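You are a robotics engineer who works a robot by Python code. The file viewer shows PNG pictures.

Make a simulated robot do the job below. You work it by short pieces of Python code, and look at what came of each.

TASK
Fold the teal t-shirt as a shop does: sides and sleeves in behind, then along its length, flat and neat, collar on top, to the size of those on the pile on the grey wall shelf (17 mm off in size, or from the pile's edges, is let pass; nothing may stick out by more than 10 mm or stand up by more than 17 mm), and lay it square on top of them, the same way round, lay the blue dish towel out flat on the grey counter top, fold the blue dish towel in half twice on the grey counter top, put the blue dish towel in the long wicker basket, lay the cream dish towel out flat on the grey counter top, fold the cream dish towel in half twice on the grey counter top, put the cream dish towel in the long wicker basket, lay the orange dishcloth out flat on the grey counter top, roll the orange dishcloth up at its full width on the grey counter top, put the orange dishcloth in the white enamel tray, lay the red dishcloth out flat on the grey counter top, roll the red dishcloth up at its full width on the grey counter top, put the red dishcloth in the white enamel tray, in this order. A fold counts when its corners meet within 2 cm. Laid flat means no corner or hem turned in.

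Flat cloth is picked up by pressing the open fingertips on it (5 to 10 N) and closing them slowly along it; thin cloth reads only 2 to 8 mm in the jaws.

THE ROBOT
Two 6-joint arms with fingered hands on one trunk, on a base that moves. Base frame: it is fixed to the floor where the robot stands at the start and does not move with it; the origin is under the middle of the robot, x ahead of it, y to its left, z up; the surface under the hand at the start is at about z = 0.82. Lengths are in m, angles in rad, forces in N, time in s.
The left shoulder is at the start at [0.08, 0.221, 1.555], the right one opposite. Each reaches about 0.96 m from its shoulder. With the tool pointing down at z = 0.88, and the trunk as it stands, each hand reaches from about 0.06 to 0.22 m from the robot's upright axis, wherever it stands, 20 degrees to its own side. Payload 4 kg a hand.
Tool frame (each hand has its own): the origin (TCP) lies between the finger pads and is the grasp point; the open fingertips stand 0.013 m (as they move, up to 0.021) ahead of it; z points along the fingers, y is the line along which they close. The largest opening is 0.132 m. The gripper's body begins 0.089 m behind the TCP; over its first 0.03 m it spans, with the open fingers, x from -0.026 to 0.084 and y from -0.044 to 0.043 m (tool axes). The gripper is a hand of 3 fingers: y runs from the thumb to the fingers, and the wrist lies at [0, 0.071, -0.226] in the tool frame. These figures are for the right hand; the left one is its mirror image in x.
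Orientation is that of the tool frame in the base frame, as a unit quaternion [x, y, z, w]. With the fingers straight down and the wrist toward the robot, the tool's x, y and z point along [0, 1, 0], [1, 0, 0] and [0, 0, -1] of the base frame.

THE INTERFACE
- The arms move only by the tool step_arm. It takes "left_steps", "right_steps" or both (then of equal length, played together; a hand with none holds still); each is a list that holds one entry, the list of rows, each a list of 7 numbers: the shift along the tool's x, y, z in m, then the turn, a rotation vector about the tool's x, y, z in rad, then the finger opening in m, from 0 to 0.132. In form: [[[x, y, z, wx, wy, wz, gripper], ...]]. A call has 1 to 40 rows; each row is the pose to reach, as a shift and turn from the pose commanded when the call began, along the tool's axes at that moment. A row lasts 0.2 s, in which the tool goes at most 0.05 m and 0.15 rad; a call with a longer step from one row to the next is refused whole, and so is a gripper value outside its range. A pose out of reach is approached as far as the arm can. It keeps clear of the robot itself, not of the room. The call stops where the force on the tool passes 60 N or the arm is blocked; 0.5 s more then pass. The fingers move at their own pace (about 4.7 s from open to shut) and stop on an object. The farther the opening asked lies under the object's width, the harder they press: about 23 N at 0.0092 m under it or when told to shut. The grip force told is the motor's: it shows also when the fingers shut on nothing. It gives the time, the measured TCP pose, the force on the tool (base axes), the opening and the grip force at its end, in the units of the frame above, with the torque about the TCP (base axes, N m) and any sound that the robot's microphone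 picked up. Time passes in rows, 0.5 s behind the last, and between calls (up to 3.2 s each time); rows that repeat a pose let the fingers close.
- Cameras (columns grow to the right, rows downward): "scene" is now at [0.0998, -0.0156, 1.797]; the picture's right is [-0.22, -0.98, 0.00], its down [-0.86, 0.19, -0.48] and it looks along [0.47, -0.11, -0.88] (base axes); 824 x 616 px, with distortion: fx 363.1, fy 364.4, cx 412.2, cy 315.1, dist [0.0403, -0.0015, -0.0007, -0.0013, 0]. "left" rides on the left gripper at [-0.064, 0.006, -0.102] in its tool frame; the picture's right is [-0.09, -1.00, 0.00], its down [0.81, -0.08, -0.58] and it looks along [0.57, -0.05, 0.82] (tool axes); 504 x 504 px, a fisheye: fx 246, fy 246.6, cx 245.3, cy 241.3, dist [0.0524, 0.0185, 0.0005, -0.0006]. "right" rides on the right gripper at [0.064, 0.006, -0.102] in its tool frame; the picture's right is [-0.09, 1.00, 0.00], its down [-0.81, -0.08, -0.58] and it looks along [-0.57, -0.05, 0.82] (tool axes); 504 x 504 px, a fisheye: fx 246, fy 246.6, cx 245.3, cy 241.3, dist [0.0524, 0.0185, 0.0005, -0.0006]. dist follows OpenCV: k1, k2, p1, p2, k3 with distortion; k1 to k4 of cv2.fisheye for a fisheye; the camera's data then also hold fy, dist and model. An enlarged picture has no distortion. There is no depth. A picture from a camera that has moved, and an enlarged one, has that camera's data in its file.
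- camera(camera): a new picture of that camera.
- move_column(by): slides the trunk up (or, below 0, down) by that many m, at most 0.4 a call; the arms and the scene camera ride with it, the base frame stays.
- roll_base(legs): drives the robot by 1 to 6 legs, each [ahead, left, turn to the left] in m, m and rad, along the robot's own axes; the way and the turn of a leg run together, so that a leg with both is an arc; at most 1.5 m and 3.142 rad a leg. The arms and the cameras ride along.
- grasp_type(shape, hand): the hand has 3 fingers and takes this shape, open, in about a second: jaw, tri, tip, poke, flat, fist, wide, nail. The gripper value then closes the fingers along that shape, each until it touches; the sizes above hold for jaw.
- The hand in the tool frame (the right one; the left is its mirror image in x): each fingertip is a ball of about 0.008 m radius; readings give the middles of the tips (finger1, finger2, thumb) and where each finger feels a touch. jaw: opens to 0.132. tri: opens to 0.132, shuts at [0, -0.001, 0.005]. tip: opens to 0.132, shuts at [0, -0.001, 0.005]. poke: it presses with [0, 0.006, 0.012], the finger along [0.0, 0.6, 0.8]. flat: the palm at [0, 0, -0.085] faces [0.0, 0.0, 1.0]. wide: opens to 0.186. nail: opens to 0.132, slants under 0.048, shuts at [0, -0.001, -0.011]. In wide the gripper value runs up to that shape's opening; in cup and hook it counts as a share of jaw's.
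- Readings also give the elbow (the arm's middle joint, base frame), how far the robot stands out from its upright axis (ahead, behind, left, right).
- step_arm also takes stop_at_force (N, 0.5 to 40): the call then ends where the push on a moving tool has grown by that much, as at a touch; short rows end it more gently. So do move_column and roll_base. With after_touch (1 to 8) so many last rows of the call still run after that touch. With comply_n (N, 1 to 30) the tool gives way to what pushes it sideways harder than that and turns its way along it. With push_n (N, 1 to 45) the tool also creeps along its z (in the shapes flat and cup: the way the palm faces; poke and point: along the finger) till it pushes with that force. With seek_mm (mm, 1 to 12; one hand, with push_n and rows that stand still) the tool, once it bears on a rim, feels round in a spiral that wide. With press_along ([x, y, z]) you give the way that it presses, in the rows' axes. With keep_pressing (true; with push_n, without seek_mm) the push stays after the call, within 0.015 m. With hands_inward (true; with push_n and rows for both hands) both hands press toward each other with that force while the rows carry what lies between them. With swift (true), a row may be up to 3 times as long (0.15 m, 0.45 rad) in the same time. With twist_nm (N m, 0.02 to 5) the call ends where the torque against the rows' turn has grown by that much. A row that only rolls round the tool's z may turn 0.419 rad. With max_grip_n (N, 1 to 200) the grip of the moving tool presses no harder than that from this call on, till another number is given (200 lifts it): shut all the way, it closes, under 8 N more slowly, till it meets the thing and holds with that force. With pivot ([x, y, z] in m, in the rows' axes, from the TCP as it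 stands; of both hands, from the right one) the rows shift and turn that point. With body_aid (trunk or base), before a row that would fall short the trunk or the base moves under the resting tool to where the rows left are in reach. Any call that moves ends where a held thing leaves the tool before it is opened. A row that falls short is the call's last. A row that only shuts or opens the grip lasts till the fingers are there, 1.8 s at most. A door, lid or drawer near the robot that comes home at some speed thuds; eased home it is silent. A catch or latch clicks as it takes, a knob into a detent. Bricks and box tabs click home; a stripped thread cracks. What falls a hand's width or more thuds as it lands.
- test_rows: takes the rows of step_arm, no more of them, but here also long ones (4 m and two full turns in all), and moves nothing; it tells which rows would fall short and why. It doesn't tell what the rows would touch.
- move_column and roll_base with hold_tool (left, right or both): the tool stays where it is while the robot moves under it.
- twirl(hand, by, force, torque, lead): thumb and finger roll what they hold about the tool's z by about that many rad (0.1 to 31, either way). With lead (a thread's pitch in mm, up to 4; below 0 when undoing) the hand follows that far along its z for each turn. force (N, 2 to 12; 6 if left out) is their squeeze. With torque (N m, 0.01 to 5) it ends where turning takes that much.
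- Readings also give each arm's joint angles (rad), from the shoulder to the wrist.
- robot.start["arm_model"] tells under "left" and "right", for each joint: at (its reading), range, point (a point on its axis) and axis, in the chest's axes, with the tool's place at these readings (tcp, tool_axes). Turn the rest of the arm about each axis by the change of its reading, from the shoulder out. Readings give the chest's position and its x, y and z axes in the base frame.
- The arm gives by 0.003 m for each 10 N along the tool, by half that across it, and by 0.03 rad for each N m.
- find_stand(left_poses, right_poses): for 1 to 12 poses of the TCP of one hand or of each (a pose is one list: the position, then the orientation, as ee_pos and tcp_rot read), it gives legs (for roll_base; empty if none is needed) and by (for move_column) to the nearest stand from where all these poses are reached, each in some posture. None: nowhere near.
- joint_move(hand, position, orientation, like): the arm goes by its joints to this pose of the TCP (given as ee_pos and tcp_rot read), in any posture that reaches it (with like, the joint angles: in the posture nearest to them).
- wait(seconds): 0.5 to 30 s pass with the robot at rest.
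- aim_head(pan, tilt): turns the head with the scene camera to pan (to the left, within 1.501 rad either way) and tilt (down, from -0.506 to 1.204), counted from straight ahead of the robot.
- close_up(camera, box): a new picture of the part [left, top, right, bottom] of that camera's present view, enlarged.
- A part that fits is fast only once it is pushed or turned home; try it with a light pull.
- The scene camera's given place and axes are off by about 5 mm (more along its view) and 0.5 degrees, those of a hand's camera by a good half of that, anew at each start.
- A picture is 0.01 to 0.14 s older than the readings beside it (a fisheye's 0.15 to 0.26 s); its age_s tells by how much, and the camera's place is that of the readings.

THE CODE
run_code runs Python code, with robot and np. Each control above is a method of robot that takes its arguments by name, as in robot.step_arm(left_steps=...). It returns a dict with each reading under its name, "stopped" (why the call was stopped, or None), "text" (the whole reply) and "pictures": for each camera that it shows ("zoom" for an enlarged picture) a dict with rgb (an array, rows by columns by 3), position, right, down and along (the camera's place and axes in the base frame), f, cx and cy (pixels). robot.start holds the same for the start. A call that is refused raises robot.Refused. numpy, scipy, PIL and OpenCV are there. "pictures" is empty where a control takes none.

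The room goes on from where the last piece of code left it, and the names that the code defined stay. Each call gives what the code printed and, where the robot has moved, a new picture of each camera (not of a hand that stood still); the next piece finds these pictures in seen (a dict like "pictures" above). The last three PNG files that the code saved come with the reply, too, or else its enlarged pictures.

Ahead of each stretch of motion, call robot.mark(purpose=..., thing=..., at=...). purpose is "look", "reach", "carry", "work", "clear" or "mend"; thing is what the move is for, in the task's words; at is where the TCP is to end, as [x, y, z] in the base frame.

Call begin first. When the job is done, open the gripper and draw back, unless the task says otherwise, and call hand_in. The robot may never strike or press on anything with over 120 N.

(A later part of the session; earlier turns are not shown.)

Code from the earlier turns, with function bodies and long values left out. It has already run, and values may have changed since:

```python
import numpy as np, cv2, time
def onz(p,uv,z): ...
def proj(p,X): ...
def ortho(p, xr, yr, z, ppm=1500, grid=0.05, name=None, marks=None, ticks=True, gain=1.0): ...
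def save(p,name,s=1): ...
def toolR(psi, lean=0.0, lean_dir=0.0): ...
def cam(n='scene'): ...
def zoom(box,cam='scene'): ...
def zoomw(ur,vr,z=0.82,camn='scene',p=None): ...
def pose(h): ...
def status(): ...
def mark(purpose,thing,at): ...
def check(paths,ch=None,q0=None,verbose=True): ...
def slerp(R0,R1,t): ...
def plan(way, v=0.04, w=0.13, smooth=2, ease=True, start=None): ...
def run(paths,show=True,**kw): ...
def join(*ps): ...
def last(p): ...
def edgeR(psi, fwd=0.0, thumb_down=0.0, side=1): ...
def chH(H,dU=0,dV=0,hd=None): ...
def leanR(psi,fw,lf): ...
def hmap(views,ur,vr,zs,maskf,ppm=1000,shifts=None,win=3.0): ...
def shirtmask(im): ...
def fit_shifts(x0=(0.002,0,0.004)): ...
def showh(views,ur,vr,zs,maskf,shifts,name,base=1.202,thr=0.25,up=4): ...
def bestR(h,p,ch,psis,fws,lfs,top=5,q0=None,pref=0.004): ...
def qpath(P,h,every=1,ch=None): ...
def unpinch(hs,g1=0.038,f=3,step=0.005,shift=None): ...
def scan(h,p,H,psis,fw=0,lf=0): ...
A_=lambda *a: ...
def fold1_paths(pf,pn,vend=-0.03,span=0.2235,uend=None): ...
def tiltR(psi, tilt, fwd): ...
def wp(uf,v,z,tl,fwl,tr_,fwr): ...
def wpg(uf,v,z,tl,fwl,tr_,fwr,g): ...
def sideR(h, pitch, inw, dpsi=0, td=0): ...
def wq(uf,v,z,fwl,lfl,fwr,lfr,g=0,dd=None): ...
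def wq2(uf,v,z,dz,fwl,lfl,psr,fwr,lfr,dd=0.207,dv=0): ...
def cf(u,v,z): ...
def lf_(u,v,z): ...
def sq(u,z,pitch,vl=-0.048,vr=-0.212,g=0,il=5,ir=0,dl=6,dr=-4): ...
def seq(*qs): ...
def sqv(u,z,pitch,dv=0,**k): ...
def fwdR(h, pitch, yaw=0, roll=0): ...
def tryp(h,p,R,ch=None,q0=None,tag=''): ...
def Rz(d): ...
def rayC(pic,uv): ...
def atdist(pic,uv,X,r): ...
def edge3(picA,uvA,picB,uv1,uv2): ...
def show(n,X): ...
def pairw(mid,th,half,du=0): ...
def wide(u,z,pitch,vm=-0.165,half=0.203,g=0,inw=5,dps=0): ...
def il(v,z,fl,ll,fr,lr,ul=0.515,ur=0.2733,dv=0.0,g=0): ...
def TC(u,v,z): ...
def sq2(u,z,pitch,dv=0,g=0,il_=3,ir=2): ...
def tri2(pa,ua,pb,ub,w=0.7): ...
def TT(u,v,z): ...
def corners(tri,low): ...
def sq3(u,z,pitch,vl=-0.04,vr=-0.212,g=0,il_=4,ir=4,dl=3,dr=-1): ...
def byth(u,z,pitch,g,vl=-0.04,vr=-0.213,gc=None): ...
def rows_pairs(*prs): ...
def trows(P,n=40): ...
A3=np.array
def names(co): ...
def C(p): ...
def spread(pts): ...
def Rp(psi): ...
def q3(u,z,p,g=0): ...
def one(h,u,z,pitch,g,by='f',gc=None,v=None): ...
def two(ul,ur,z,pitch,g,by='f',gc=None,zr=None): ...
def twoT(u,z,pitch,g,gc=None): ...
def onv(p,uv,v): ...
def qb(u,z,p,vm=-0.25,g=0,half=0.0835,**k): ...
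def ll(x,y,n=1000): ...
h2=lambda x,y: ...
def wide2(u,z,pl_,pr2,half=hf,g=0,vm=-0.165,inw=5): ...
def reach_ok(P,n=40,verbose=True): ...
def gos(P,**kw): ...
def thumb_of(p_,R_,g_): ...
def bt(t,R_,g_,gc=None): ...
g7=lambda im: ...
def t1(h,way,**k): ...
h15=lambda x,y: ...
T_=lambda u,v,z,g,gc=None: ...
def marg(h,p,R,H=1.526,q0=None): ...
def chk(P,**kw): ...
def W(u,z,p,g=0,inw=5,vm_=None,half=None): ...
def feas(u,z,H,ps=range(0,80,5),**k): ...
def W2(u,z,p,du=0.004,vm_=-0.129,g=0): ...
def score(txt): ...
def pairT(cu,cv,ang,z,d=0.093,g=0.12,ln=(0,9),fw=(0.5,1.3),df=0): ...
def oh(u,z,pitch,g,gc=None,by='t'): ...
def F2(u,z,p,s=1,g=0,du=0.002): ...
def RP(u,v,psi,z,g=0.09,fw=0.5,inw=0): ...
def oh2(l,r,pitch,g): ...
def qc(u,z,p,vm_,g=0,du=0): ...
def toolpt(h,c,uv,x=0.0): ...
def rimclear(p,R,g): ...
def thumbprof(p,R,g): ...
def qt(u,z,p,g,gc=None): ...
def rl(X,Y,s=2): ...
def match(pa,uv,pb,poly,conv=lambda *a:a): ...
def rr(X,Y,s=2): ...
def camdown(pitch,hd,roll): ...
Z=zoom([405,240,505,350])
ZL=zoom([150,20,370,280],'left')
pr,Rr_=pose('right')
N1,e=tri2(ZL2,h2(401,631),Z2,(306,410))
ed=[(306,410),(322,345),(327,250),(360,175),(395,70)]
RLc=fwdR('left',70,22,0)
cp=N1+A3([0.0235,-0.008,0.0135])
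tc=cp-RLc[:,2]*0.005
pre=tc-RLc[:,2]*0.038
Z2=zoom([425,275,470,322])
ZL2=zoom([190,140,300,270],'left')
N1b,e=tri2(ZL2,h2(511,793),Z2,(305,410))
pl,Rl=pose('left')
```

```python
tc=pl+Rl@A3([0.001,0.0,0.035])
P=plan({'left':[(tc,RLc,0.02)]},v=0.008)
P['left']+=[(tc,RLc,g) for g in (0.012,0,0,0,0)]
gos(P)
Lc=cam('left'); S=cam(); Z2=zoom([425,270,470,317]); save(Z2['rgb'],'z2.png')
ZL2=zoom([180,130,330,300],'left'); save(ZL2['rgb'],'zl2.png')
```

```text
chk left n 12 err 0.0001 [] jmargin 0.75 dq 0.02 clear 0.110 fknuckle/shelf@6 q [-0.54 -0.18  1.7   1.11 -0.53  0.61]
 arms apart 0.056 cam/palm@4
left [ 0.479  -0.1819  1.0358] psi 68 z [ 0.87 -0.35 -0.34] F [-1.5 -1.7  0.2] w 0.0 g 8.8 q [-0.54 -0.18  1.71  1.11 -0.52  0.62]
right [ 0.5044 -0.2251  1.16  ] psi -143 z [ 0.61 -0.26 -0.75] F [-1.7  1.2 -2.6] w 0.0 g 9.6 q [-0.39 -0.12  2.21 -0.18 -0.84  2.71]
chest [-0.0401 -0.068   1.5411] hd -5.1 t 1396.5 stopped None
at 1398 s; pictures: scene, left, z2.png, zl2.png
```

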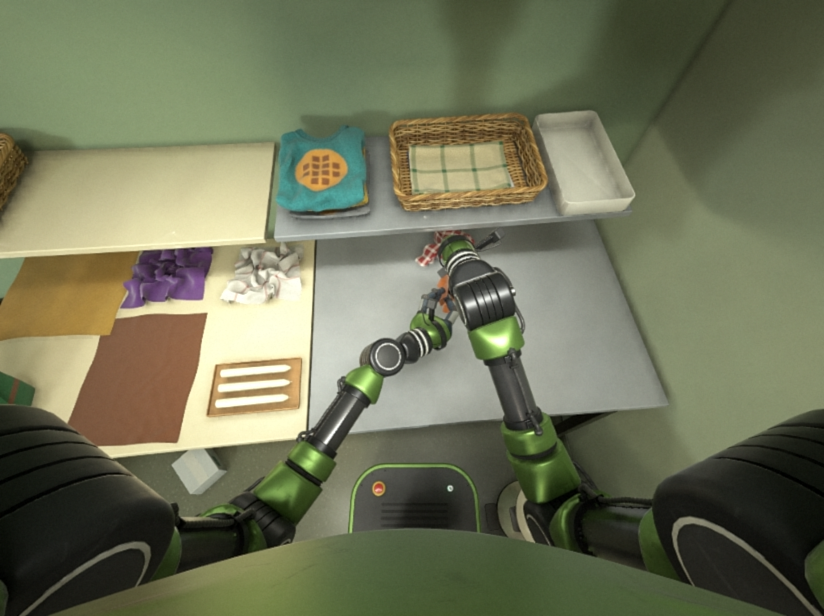

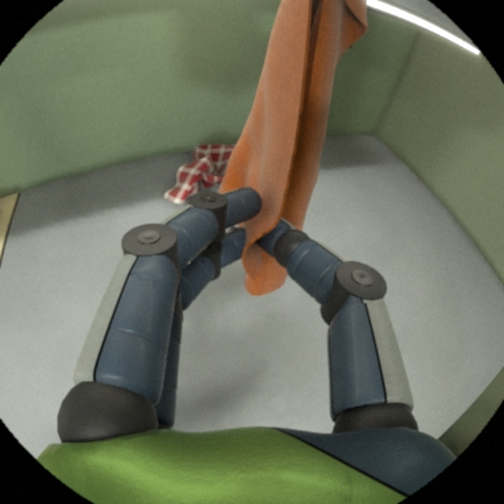

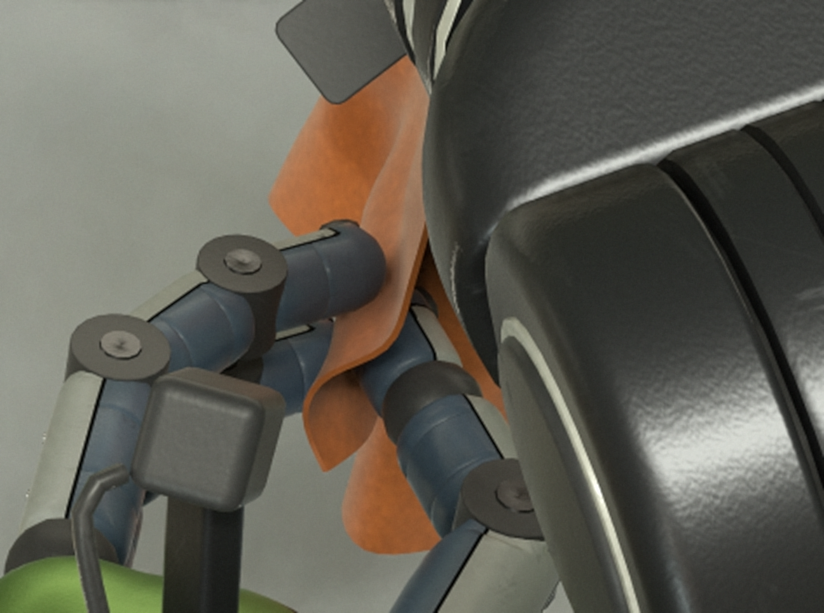

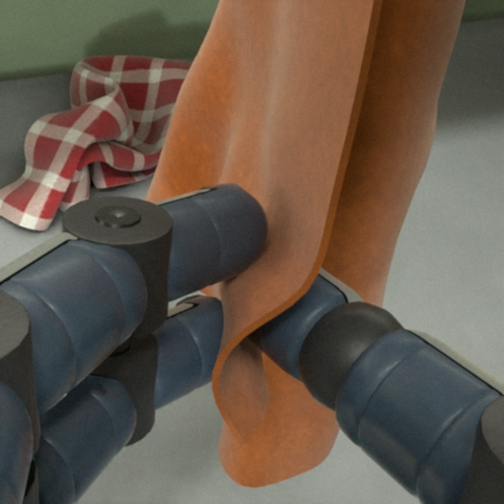

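```python
import time, inspect
status()
S=cam('scene'); save(S['rgb'],'s.png',1.5)
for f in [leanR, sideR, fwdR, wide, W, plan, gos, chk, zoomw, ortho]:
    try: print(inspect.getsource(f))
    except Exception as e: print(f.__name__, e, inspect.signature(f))
```

```text
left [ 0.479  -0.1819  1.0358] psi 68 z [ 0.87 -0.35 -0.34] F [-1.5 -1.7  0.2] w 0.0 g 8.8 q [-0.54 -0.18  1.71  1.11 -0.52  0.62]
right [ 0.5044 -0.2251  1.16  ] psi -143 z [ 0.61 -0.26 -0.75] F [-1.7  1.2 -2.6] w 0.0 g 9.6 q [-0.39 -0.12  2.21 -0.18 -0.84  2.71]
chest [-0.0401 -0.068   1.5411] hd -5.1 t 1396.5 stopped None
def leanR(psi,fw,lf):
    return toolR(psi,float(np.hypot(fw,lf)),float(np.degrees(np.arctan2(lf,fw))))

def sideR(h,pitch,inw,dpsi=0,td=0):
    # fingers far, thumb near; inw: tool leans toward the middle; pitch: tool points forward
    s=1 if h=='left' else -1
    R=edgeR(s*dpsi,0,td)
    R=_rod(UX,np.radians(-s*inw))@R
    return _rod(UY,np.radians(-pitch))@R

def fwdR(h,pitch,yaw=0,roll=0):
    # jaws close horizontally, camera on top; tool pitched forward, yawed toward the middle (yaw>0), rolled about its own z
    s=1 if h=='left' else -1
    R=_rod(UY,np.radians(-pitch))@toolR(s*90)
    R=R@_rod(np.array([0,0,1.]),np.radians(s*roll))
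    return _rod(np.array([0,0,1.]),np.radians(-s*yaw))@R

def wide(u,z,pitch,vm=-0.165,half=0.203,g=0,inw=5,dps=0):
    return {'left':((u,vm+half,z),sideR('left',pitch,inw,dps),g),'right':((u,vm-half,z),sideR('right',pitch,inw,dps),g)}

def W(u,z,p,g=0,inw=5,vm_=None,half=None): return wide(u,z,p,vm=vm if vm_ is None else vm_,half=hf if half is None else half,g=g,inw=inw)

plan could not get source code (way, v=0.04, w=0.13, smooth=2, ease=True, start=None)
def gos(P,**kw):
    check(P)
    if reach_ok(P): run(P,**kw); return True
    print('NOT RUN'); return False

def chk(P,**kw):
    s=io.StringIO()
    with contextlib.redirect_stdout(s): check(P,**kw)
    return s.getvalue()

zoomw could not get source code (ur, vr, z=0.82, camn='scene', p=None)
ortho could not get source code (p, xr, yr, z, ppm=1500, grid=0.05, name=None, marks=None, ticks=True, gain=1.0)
at 1399 s; pictures: s.png
```

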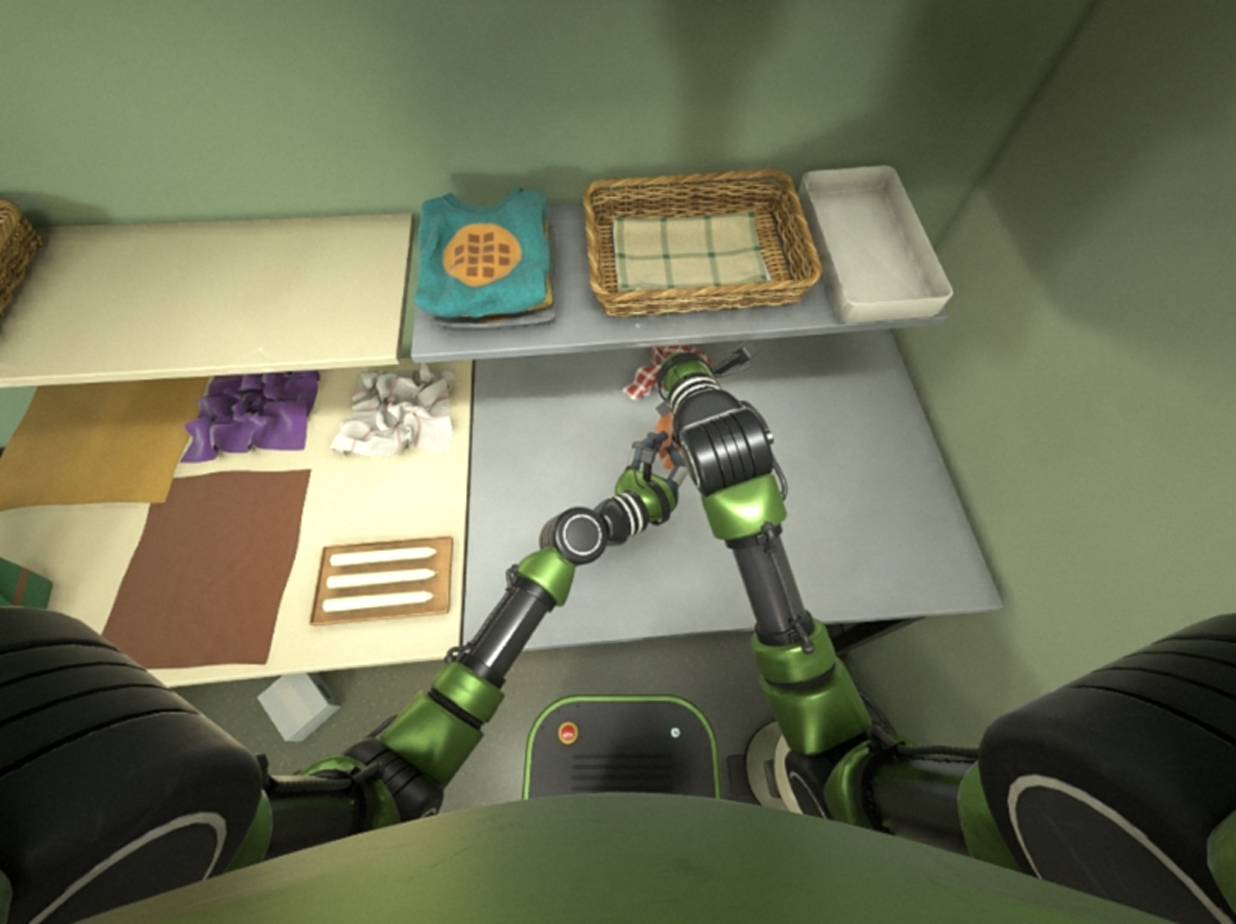

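```python
L=cam('left');Rr=cam('right')
save(np.hstack([L['rgb'],Rr['rgb']]),'h.png',1.6)
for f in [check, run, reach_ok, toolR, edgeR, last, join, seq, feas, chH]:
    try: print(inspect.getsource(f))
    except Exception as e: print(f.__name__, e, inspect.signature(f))
```

```text
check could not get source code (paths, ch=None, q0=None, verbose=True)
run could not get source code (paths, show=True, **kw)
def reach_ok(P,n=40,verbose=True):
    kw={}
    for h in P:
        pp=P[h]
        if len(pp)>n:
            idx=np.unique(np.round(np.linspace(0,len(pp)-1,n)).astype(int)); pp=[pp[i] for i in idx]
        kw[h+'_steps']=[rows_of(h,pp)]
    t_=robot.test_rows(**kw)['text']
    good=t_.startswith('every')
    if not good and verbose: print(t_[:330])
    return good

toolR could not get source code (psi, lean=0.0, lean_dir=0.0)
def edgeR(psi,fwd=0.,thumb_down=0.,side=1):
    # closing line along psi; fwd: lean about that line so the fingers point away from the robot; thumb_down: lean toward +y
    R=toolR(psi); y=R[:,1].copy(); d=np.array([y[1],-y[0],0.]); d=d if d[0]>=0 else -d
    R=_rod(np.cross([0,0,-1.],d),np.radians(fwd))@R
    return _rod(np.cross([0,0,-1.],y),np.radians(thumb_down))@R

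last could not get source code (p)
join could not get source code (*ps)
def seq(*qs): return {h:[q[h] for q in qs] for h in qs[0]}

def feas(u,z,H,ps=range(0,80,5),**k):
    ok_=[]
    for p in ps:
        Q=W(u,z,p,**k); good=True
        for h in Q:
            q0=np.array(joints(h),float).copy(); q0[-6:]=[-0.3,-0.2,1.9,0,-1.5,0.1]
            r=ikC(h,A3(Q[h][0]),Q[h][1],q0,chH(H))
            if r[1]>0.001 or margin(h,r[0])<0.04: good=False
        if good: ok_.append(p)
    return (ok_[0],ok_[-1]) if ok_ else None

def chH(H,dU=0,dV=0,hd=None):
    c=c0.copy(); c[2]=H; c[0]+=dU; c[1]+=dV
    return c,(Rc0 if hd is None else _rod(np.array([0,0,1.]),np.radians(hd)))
at 1399 s; pictures: h.png
```

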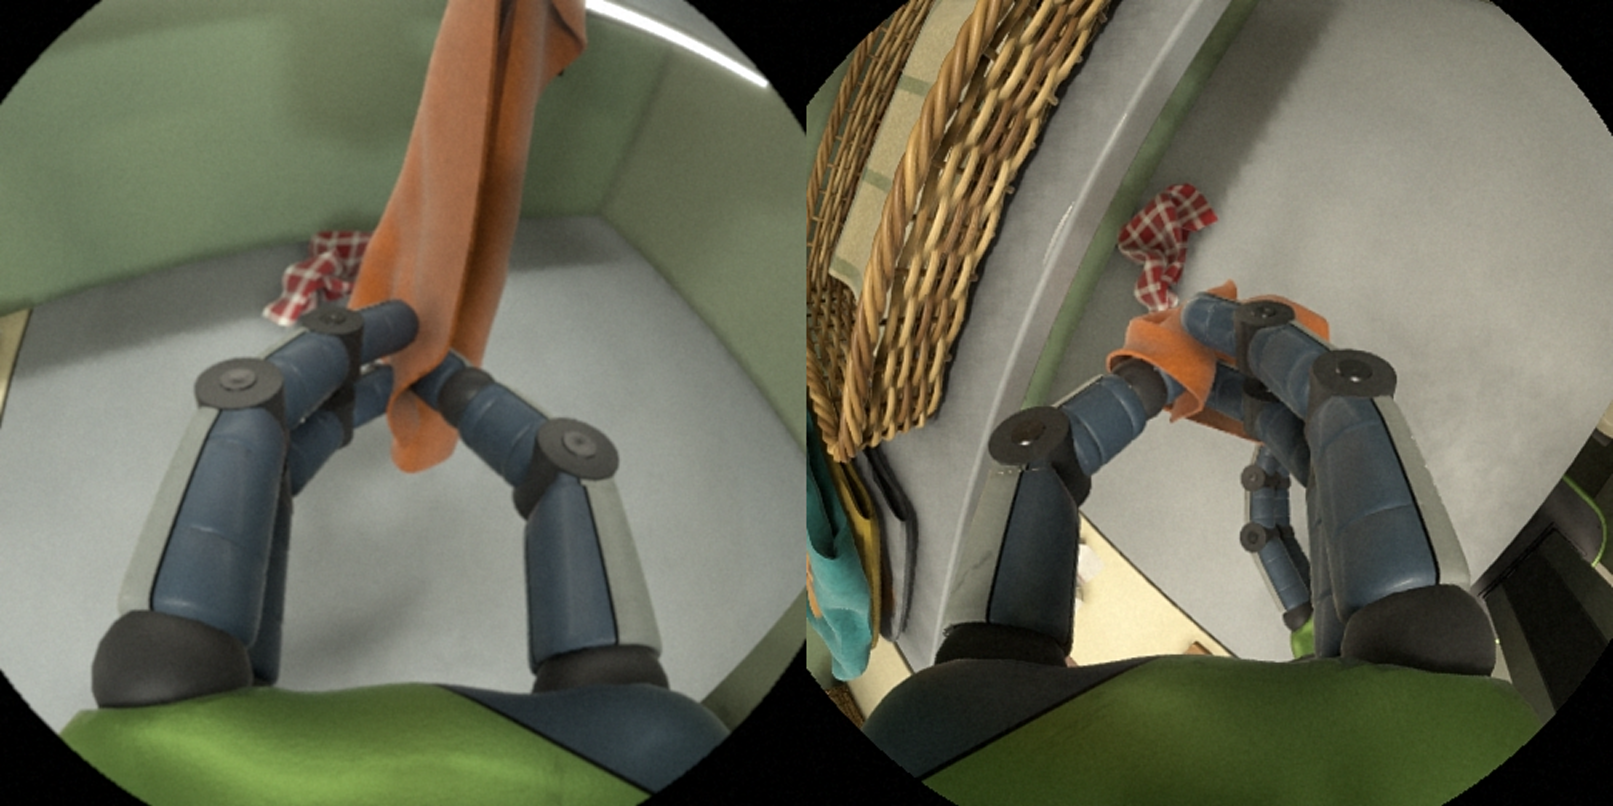

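```python
pr,Rr_=pose('right'); pl,Rl_=pose('left')
print(np.round(Rr_,2)); print(np.round(Rl_,2))
vm=-0.14; hf=0.087
def psi_of(R): return np.degrees(np.arctan2(R[1,1],R[0,1]))
Rend=sideR('right',45,10); Lend=sideR('left',45,10)
way={'right':[((0.485,-0.228,1.158),Rz(-20)@leanR(-85,42,12),0),((0.465,-0.232,1.145),leanR(-62,45,10),0),((0.455,-0.232,1.125),leanR(-25,45,8),0),((0.45,vm-hf,1.10),Rend,0)],
     'left':[((0.465,-0.15,1.036),fwdR('left',68,22,0),0),((0.455,-0.11,1.045),slerp(fwdR('left',68,22,0),Lend,0.25),0),((0.45,-0.072,1.07),slerp(fwdR('left',68,22,0),Lend,0.62),0),((0.45,vm+hf,1.10),Lend,0)]}
P=plan(way,v=0.03,w=0.12)
print(len(P['left']))
for i in range(0,len(P['left']),2):
    a=P['left'][i];b=P['right'][i]
    print(i,np.round(a[0],3),np.round(b[0],3),round(np.linalg.norm(A3(a[0])-A3(b[0])),3),round(psi_of(a[1])),round(psi_of(b[1])))
print(chk(P)); print(reach_ok(P))
```

```text
[[ 0.3  -0.73  0.61]
 [-0.79 -0.55 -0.26]
 [ 0.53 -0.41 -0.75]]
[[-0.32  0.37  0.87]
 [ 0.13  0.93 -0.35]
 [-0.94 -0.   -0.34]]
24
0 [ 0.478 -0.18   1.036] [ 0.504 -0.225  1.16 ] 0.134 68 -141
2 [ 0.475 -0.172  1.036] [ 0.498 -0.226  1.159] 0.137 68 -129
4 [ 0.47  -0.162  1.036] [ 0.492 -0.227  1.159] 0.141 68 -116
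6 [ 0.466 -0.151  1.036] [ 0.486 -0.228  1.158] 0.145 68 -104
8 [ 0.462 -0.138  1.039] [ 0.479 -0.229  1.154] 0.148 65 -91
10 [ 0.459 -0.124  1.042] [ 0.472 -0.231  1.15 ] 0.152 62 -79
12 [ 0.455 -0.111  1.046] [ 0.466 -0.232  1.145] 0.157 58 -68
14 [ 0.453 -0.097  1.054] [ 0.462 -0.232  1.138] 0.16 51 -57
16 [ 0.451 -0.083  1.063] [ 0.458 -0.232  1.131] 0.164 43 -46
18 [ 0.45  -0.071  1.073] [ 0.455 -0.231  1.123] 0.168 33 -32
20 [ 0.45  -0.062  1.086] [ 0.452 -0.229  1.111] 0.169 18 -17
22 [ 0.45  -0.054  1.098] [ 0.45  -0.227  1.102] 0.173 3 -2
 chk right n 24 err 0.0053 [19, 20, 21, 22, 23] jmargin 0.00 dq 0.20 clear 0.042 tknuckle/shelf@0 q [-0.17 -0.06  2.17  0.14 -2.01  0.03]
 chk left n 24 err 0.0001 [] jmargin 0.03 dq 0.11 clear 0.089 fknuckle/shelf@23 q [-0.42 -0.06  2.17  0.08 -1.97  0.43]
 arms apart 0.037 cam/cam@23

True
at 1399 s; pictures: scene
```

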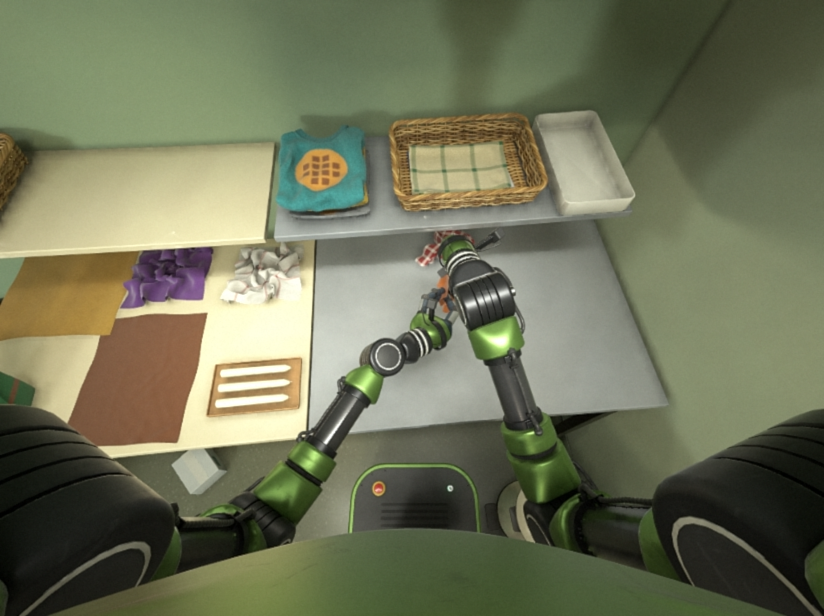

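```python
Rend=sideR('right',55,10); Lend=sideR('left',55,10)
way={'right':[((0.488,-0.228,1.155),Rz(-20)@leanR(-85,44,12),0),((0.475,-0.232,1.14),leanR(-62,49,10),0),((0.475,-0.232,1.115),leanR(-25,53,8),0),((0.48,vm-hf,1.085),Rend,0)],
     'left':[((0.472,-0.15,1.034),fwdR('left',68,22,0),0),((0.47,-0.11,1.04),slerp(fwdR('left',68,22,0),Lend,0.25),0),((0.475,-0.072,1.06),slerp(fwdR('left',68,22,0),Lend,0.62),0),((0.48,vm+hf,1.085),Lend,0)]}
P=plan(way,v=0.03,w=0.12)
print([round(np.linalg.norm(A3(a[0])-A3(b[0])),3) for a,b in zip(P['left'],P['right'])])
t=chk(P); print(t)
mark('work','orange dishcloth',(0.48,vm-hf,1.085))
if 'jmargin 0.00' not in t: gos(P)
status()
S=cam('scene'); L=cam('left');Rr=cam('right')
save(np.hstack([L['rgb'],Rr['rgb']]),'h.png',1.6)
z=zoom([330,220,560,400]); save(z['rgb'],'z.png',1.2)
```

```text
[np.float64(0.134), np.float64(0.135), np.float64(0.137), np.float64(0.138), np.float64(0.14), np.float64(0.142), np.float64(0.144), np.float64(0.146), np.float64(0.147), np.float64(0.149), np.float64(0.152), np.float64(0.154), np.float64(0.157), np.float64(0.158), np.float64(0.159), np.float64(0.161), np.float64(0.164), np.float64(0.167), np.float64(0.168), np.float64(0.169), np.float64(0.169), np.float64(0.171), np.float64(0.173), np.float64(0.174)]
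 chk right n 24 err 0.0001 [] jmargin 0.22 dq 0.20 clear 0.041 tknuckle/shelf@0 q [-0.18 -0.11  2.1   0.11 -1.73 -0.01]
 chk left n 24 err 0.0001 [] jmargin 0.30 dq 0.09 clear 0.069 fknuckle/shelf@23 q [-0.42 -0.11  2.1  -0.01 -1.71  0.38]
 arms apart 0.037 cam/cam@22

 chk right n 24 err 0.0001 [] jmargin 0.22 dq 0.20 clear 0.041 tknuckle/shelf@0 q [-0.18 -0.11  2.1   0.11 -1.73 -0.01]
 chk left n 24 err 0.0001 [] jmargin 0.30 dq 0.09 clear 0.069 fknuckle/shelf@23 q [-0.42 -0.11  2.1  -0.01 -1.71  0.38]
 arms apart 0.037 cam/cam@22
left [ 0.4796 -0.0527  1.0844] psi 1 z [ 0.81 -0.17 -0.56] F [-0.6 -0.9 -0.1] w 0.0 g 8.9 q [-0.43 -0.12  2.11 -0.   -1.7   0.39]
right [ 0.4795 -0.2271  1.0846] psi -0 z [ 0.8   0.17 -0.57] F [-1.   0.5 -1. ] w 0.0 g 9.2 q [-0.18 -0.12  2.12  0.11 -1.74 -0.  ]
chest [-0.0401 -0.0681  1.5411] hd -5.1 t 1404.4 stopped None
left [ 0.4796 -0.0527  1.0844] psi 1 z [ 0.81 -0.17 -0.56] F [-0.6 -0.9 -0.1] w 0.0 g 8.9 q [-0.43 -0.12  2.11 -0.   -1.7   0.39]
right [ 0.4795 -0.2271  1.0846] psi -0 z [ 0.8   0.17 -0.57] F [-1.   0.5 -1. ] w 0.0 g 9.2 q [-0.18 -0.12  2.12  0.11 -1.74 -0.  ]
chest [-0.0401 -0.0681  1.5411] hd -5.1 t 1404.4 stopped None
at 1406 s; pictures: scene, right, left, h.png, z.png
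```

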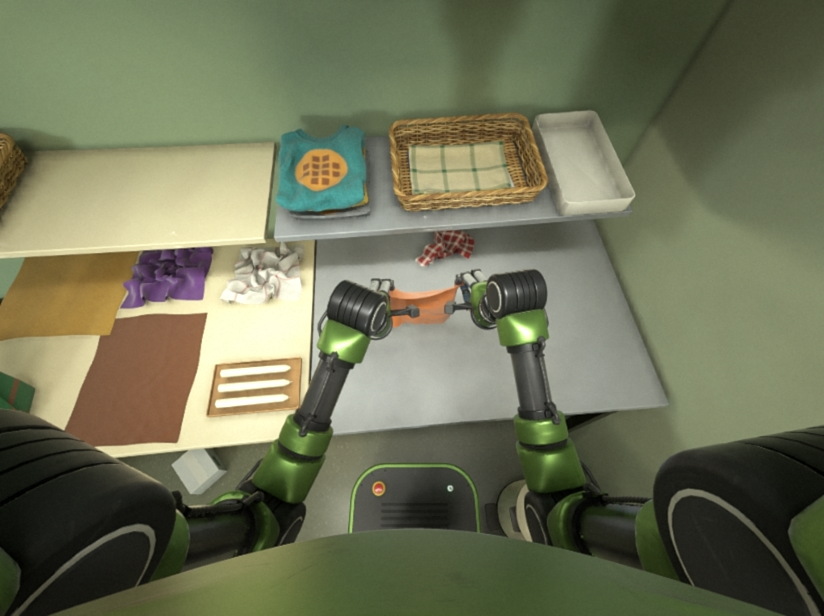

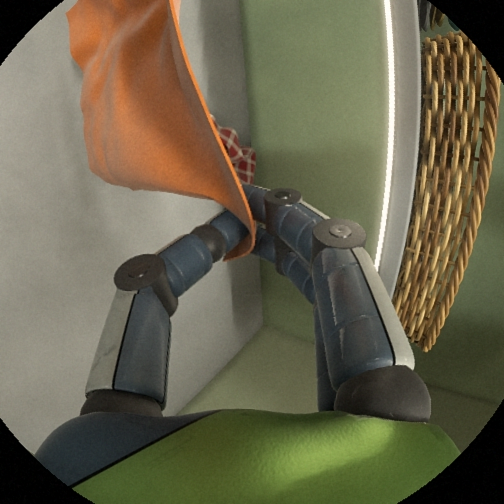

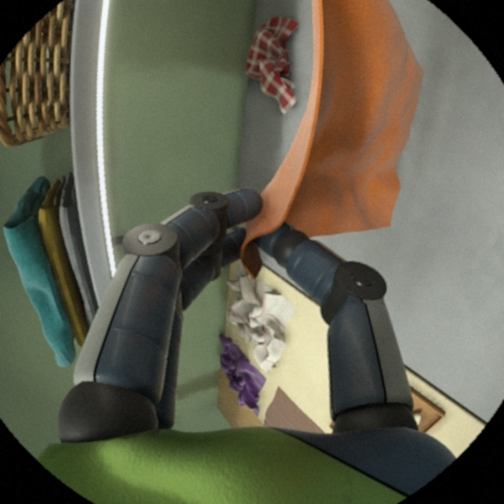

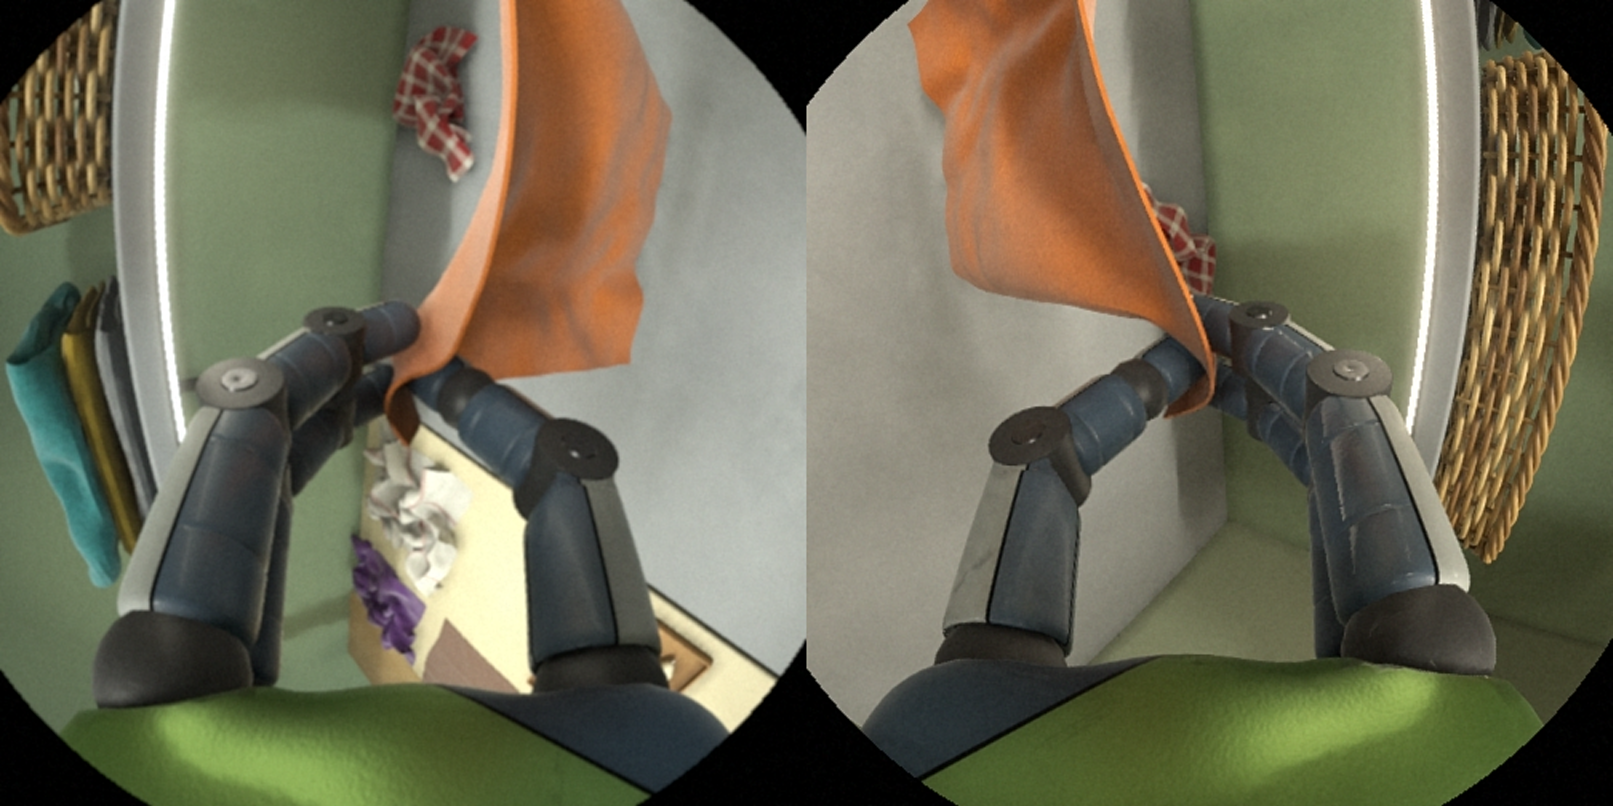

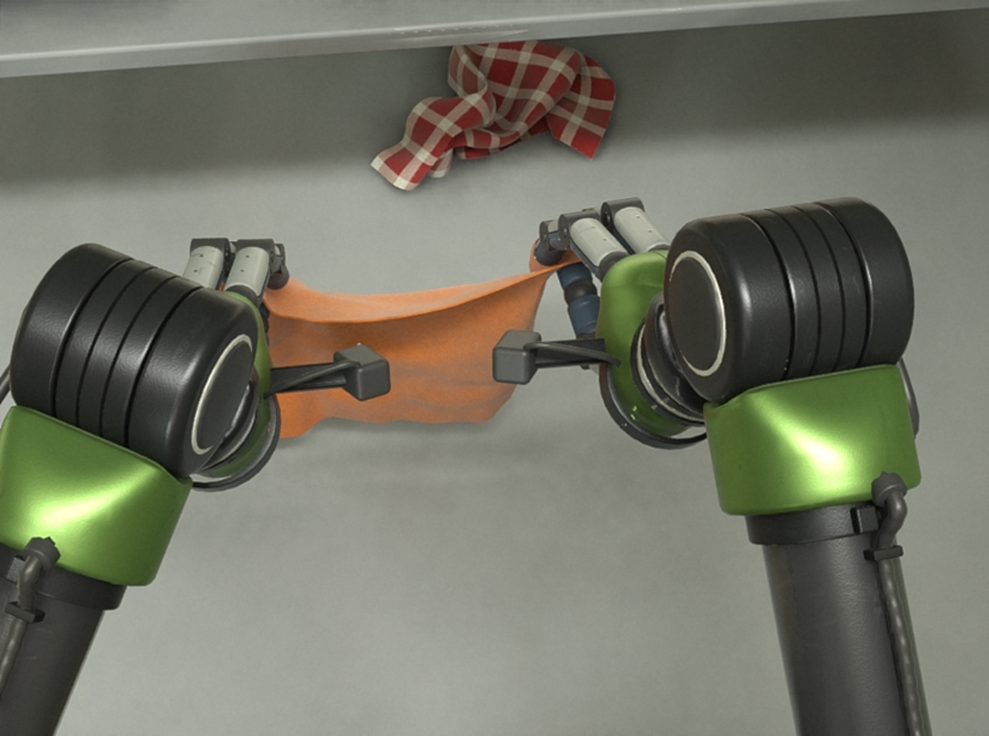

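```python
zr=zoom([40,0,260,220],'right'); zl=zoom([270,40,490,260],'left'); zs=zoom([380,270,480,345])
save(zr['rgb'],'a.png',1);save(zl['rgb'],'b.png',1);save(zs['rgb'],'c.png',1)
print(zr['rgb'].shape,zs['rgb'].shape)
```

```text
(504, 504, 3) (613, 824, 3)
at 1410 s; pictures: a.png, b.png, c.png
```

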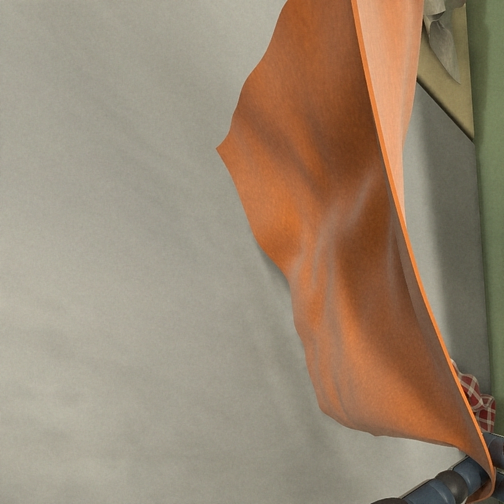

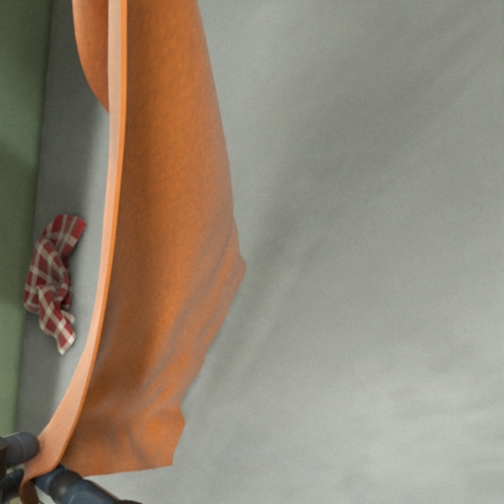

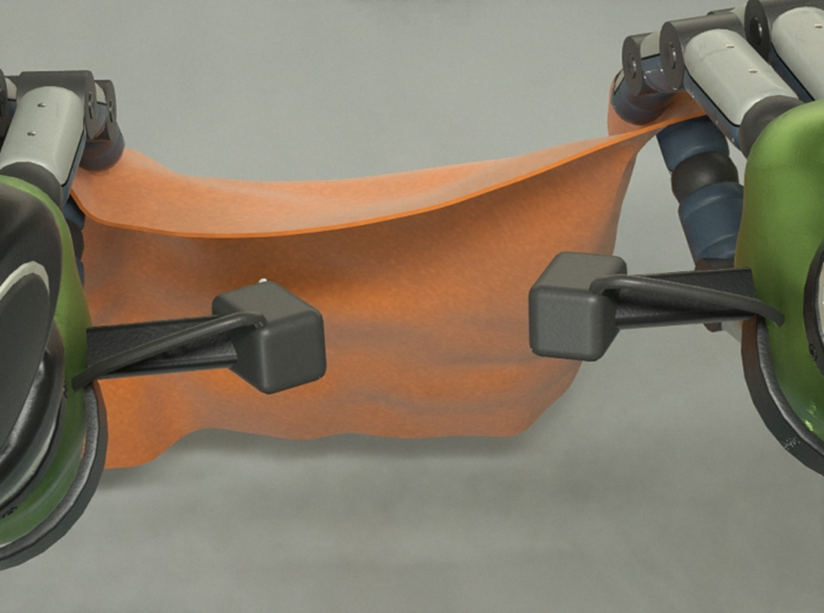

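```python
print(tri2(zr,(216,148),zl,(172,465)))
print(tri2(zr,(320,408),zs,(525,433)))
print(tri2(zl,(246,266),zs,(525,433)))
print(tri2(zl,(246,266),zr,(320,408)))
print(tri2(zr,(378,436),zs,(583,358)))
```

```text
(array([ 0.48  , -0.0266,  0.8805]), np.float64(0.002545805993913816))
(array([ 0.4695, -0.1927,  0.9196]), np.float64(0.0037704917999864416))
(array([ 0.4873, -0.1991,  0.8709]), np.float64(0.005883960385113977))
(array([ 0.4815, -0.1933,  0.8844]), np.float64(0.0006292624205897499))
(array([ 0.2675, -0.1392,  1.3852]), np.float64(0.014738513221982852))
at 1410 s; pictures: none, as the robot has not moved
```

```python
hf=0.0885
Q=[W(0.505,1.06,53,inw=9),W(0.503,1.033,50,inw=8),W(0.455,1.008,48,inw=7),W(0.40,0.962,46,inw=6),W(0.34,0.903,45,inw=5),W(0.295,0.862,43,inw=4),W(0.275,0.845,42,inw=4)]
P=plan(seq(*Q),v=0.022)
print(chk(P)); print(reach_ok(P))
```

```text
 chk left n 19 err 0.0001 [] jmargin 0.31 dq 0.06 clear -0.000 tknuckle/counter@18 q [-0.89 -0.38  1.71  0.   -1.26  0.94]
 chk right n 19 err 0.0001 [] jmargin 0.27 dq 0.07 clear -0.000 tknuckle/counter@18 q [-0.39 -0.51  1.78  0.04 -1.23  0.24]
 arms apart 0.016 cam/cam@17

True
at 1413 s; pictures: scene
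```

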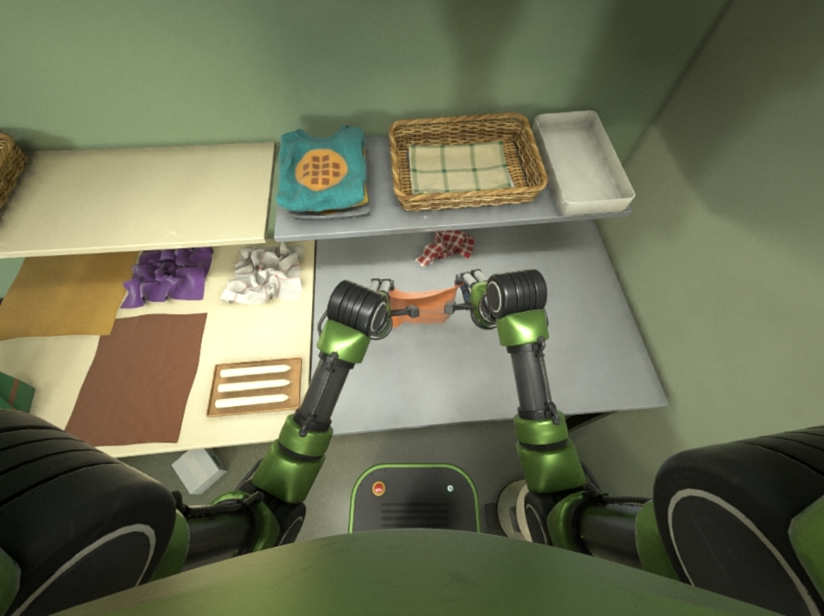

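```python
Q=[W(0.505,1.06,53,inw=9),W(0.503,1.033,50,inw=8),W(0.455,1.008,48,inw=7),W(0.40,0.962,46,inw=7),W(0.34,0.903,43,inw=7),W(0.295,0.862,40,inw=7),W(0.273,0.845,38,inw=7)]
P=plan(seq(*Q),v=0.02)
mark('work','orange dishcloth',(0.273,vm-hf,0.845))
gos(P)
S=cam('scene'); 
z=zoomw((0.2,0.55),(-0.32,0.04)); save(z['rgb'],'z.png',1.2)
```

```text
chk left n 21 err 0.0001 [] jmargin 0.31 dq 0.06 clear 0.004 tknuckle/counter@20 q [-0.81 -0.39  1.73  0.09 -1.29  0.8 ]
 chk right n 21 err 0.0001 [] jmargin 0.27 dq 0.06 clear 0.005 tknuckle/counter@20 q [-0.31 -0.49  1.79  0.1  -1.32  0.11]
 arms apart 0.028 cam/cam@19
left [ 0.2734 -0.0501  0.8446] psi -0 z [ 0.61 -0.12 -0.78] F [ 0.1 -0.6  0.2] w 0.0 g 8.7 q [-0.81 -0.4   1.74  0.09 -1.29  0.79]
right [ 0.2739 -0.2274  0.8447] psi -0 z [ 0.61  0.13 -0.78] F [-0.2  1.3 -0.9] w 0.0 g 8.7 q [-0.31 -0.49  1.79  0.11 -1.31  0.11]
chest [-0.0417 -0.0679  1.5411] hd -5.1 t 1418.9 stopped None
at 1419 s; pictures: scene, right, left, z.png
```

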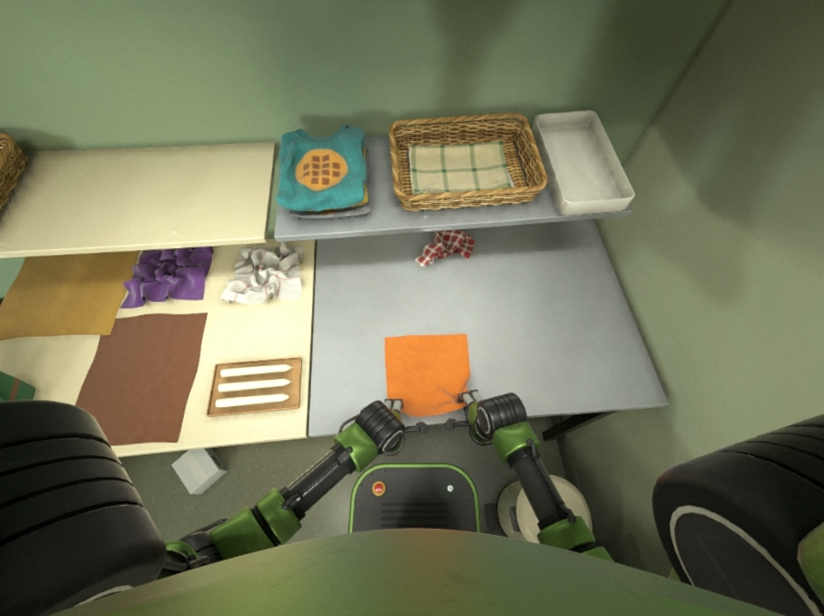

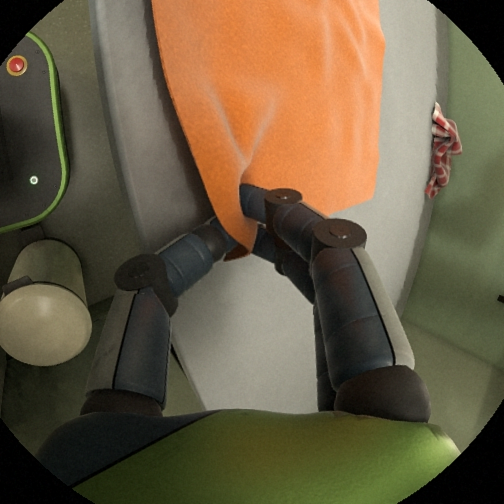

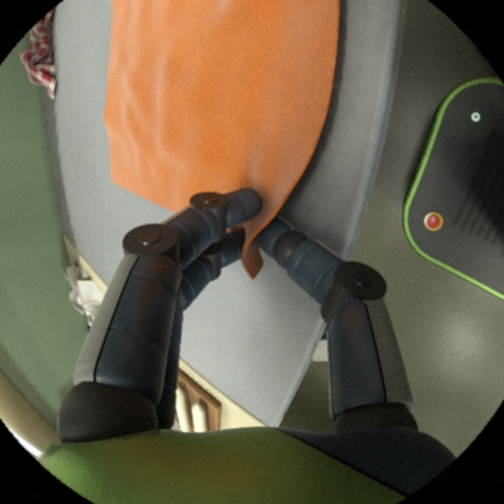

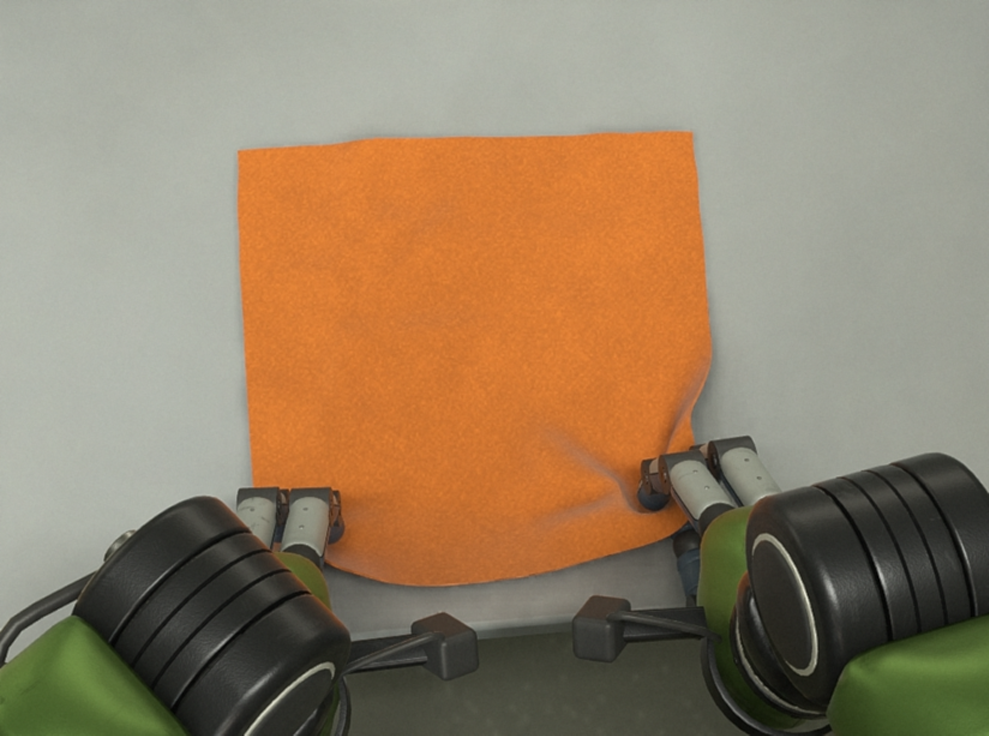

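```python
ortho(z,(0.2,0.52),(-0.30,0.02),0.822,ppm=2800,name='o.png')
print(onz(z,(239/1.2,151/1.2),0.822),onz(z,(692/1.2,132/1.2),0.822))
zr=zoom([130,100,380,350],'right'); zl=zoom([130,100,380,350],'left')
save(np.hstack([zl['rgb'],zr['rgb']]),'h.png',1.6)
```

```text
[ 0.4835 -0.0329  0.822 ] [ 0.4732 -0.2699  0.822 ]
at 1419 s; pictures: o.png, h.png
```

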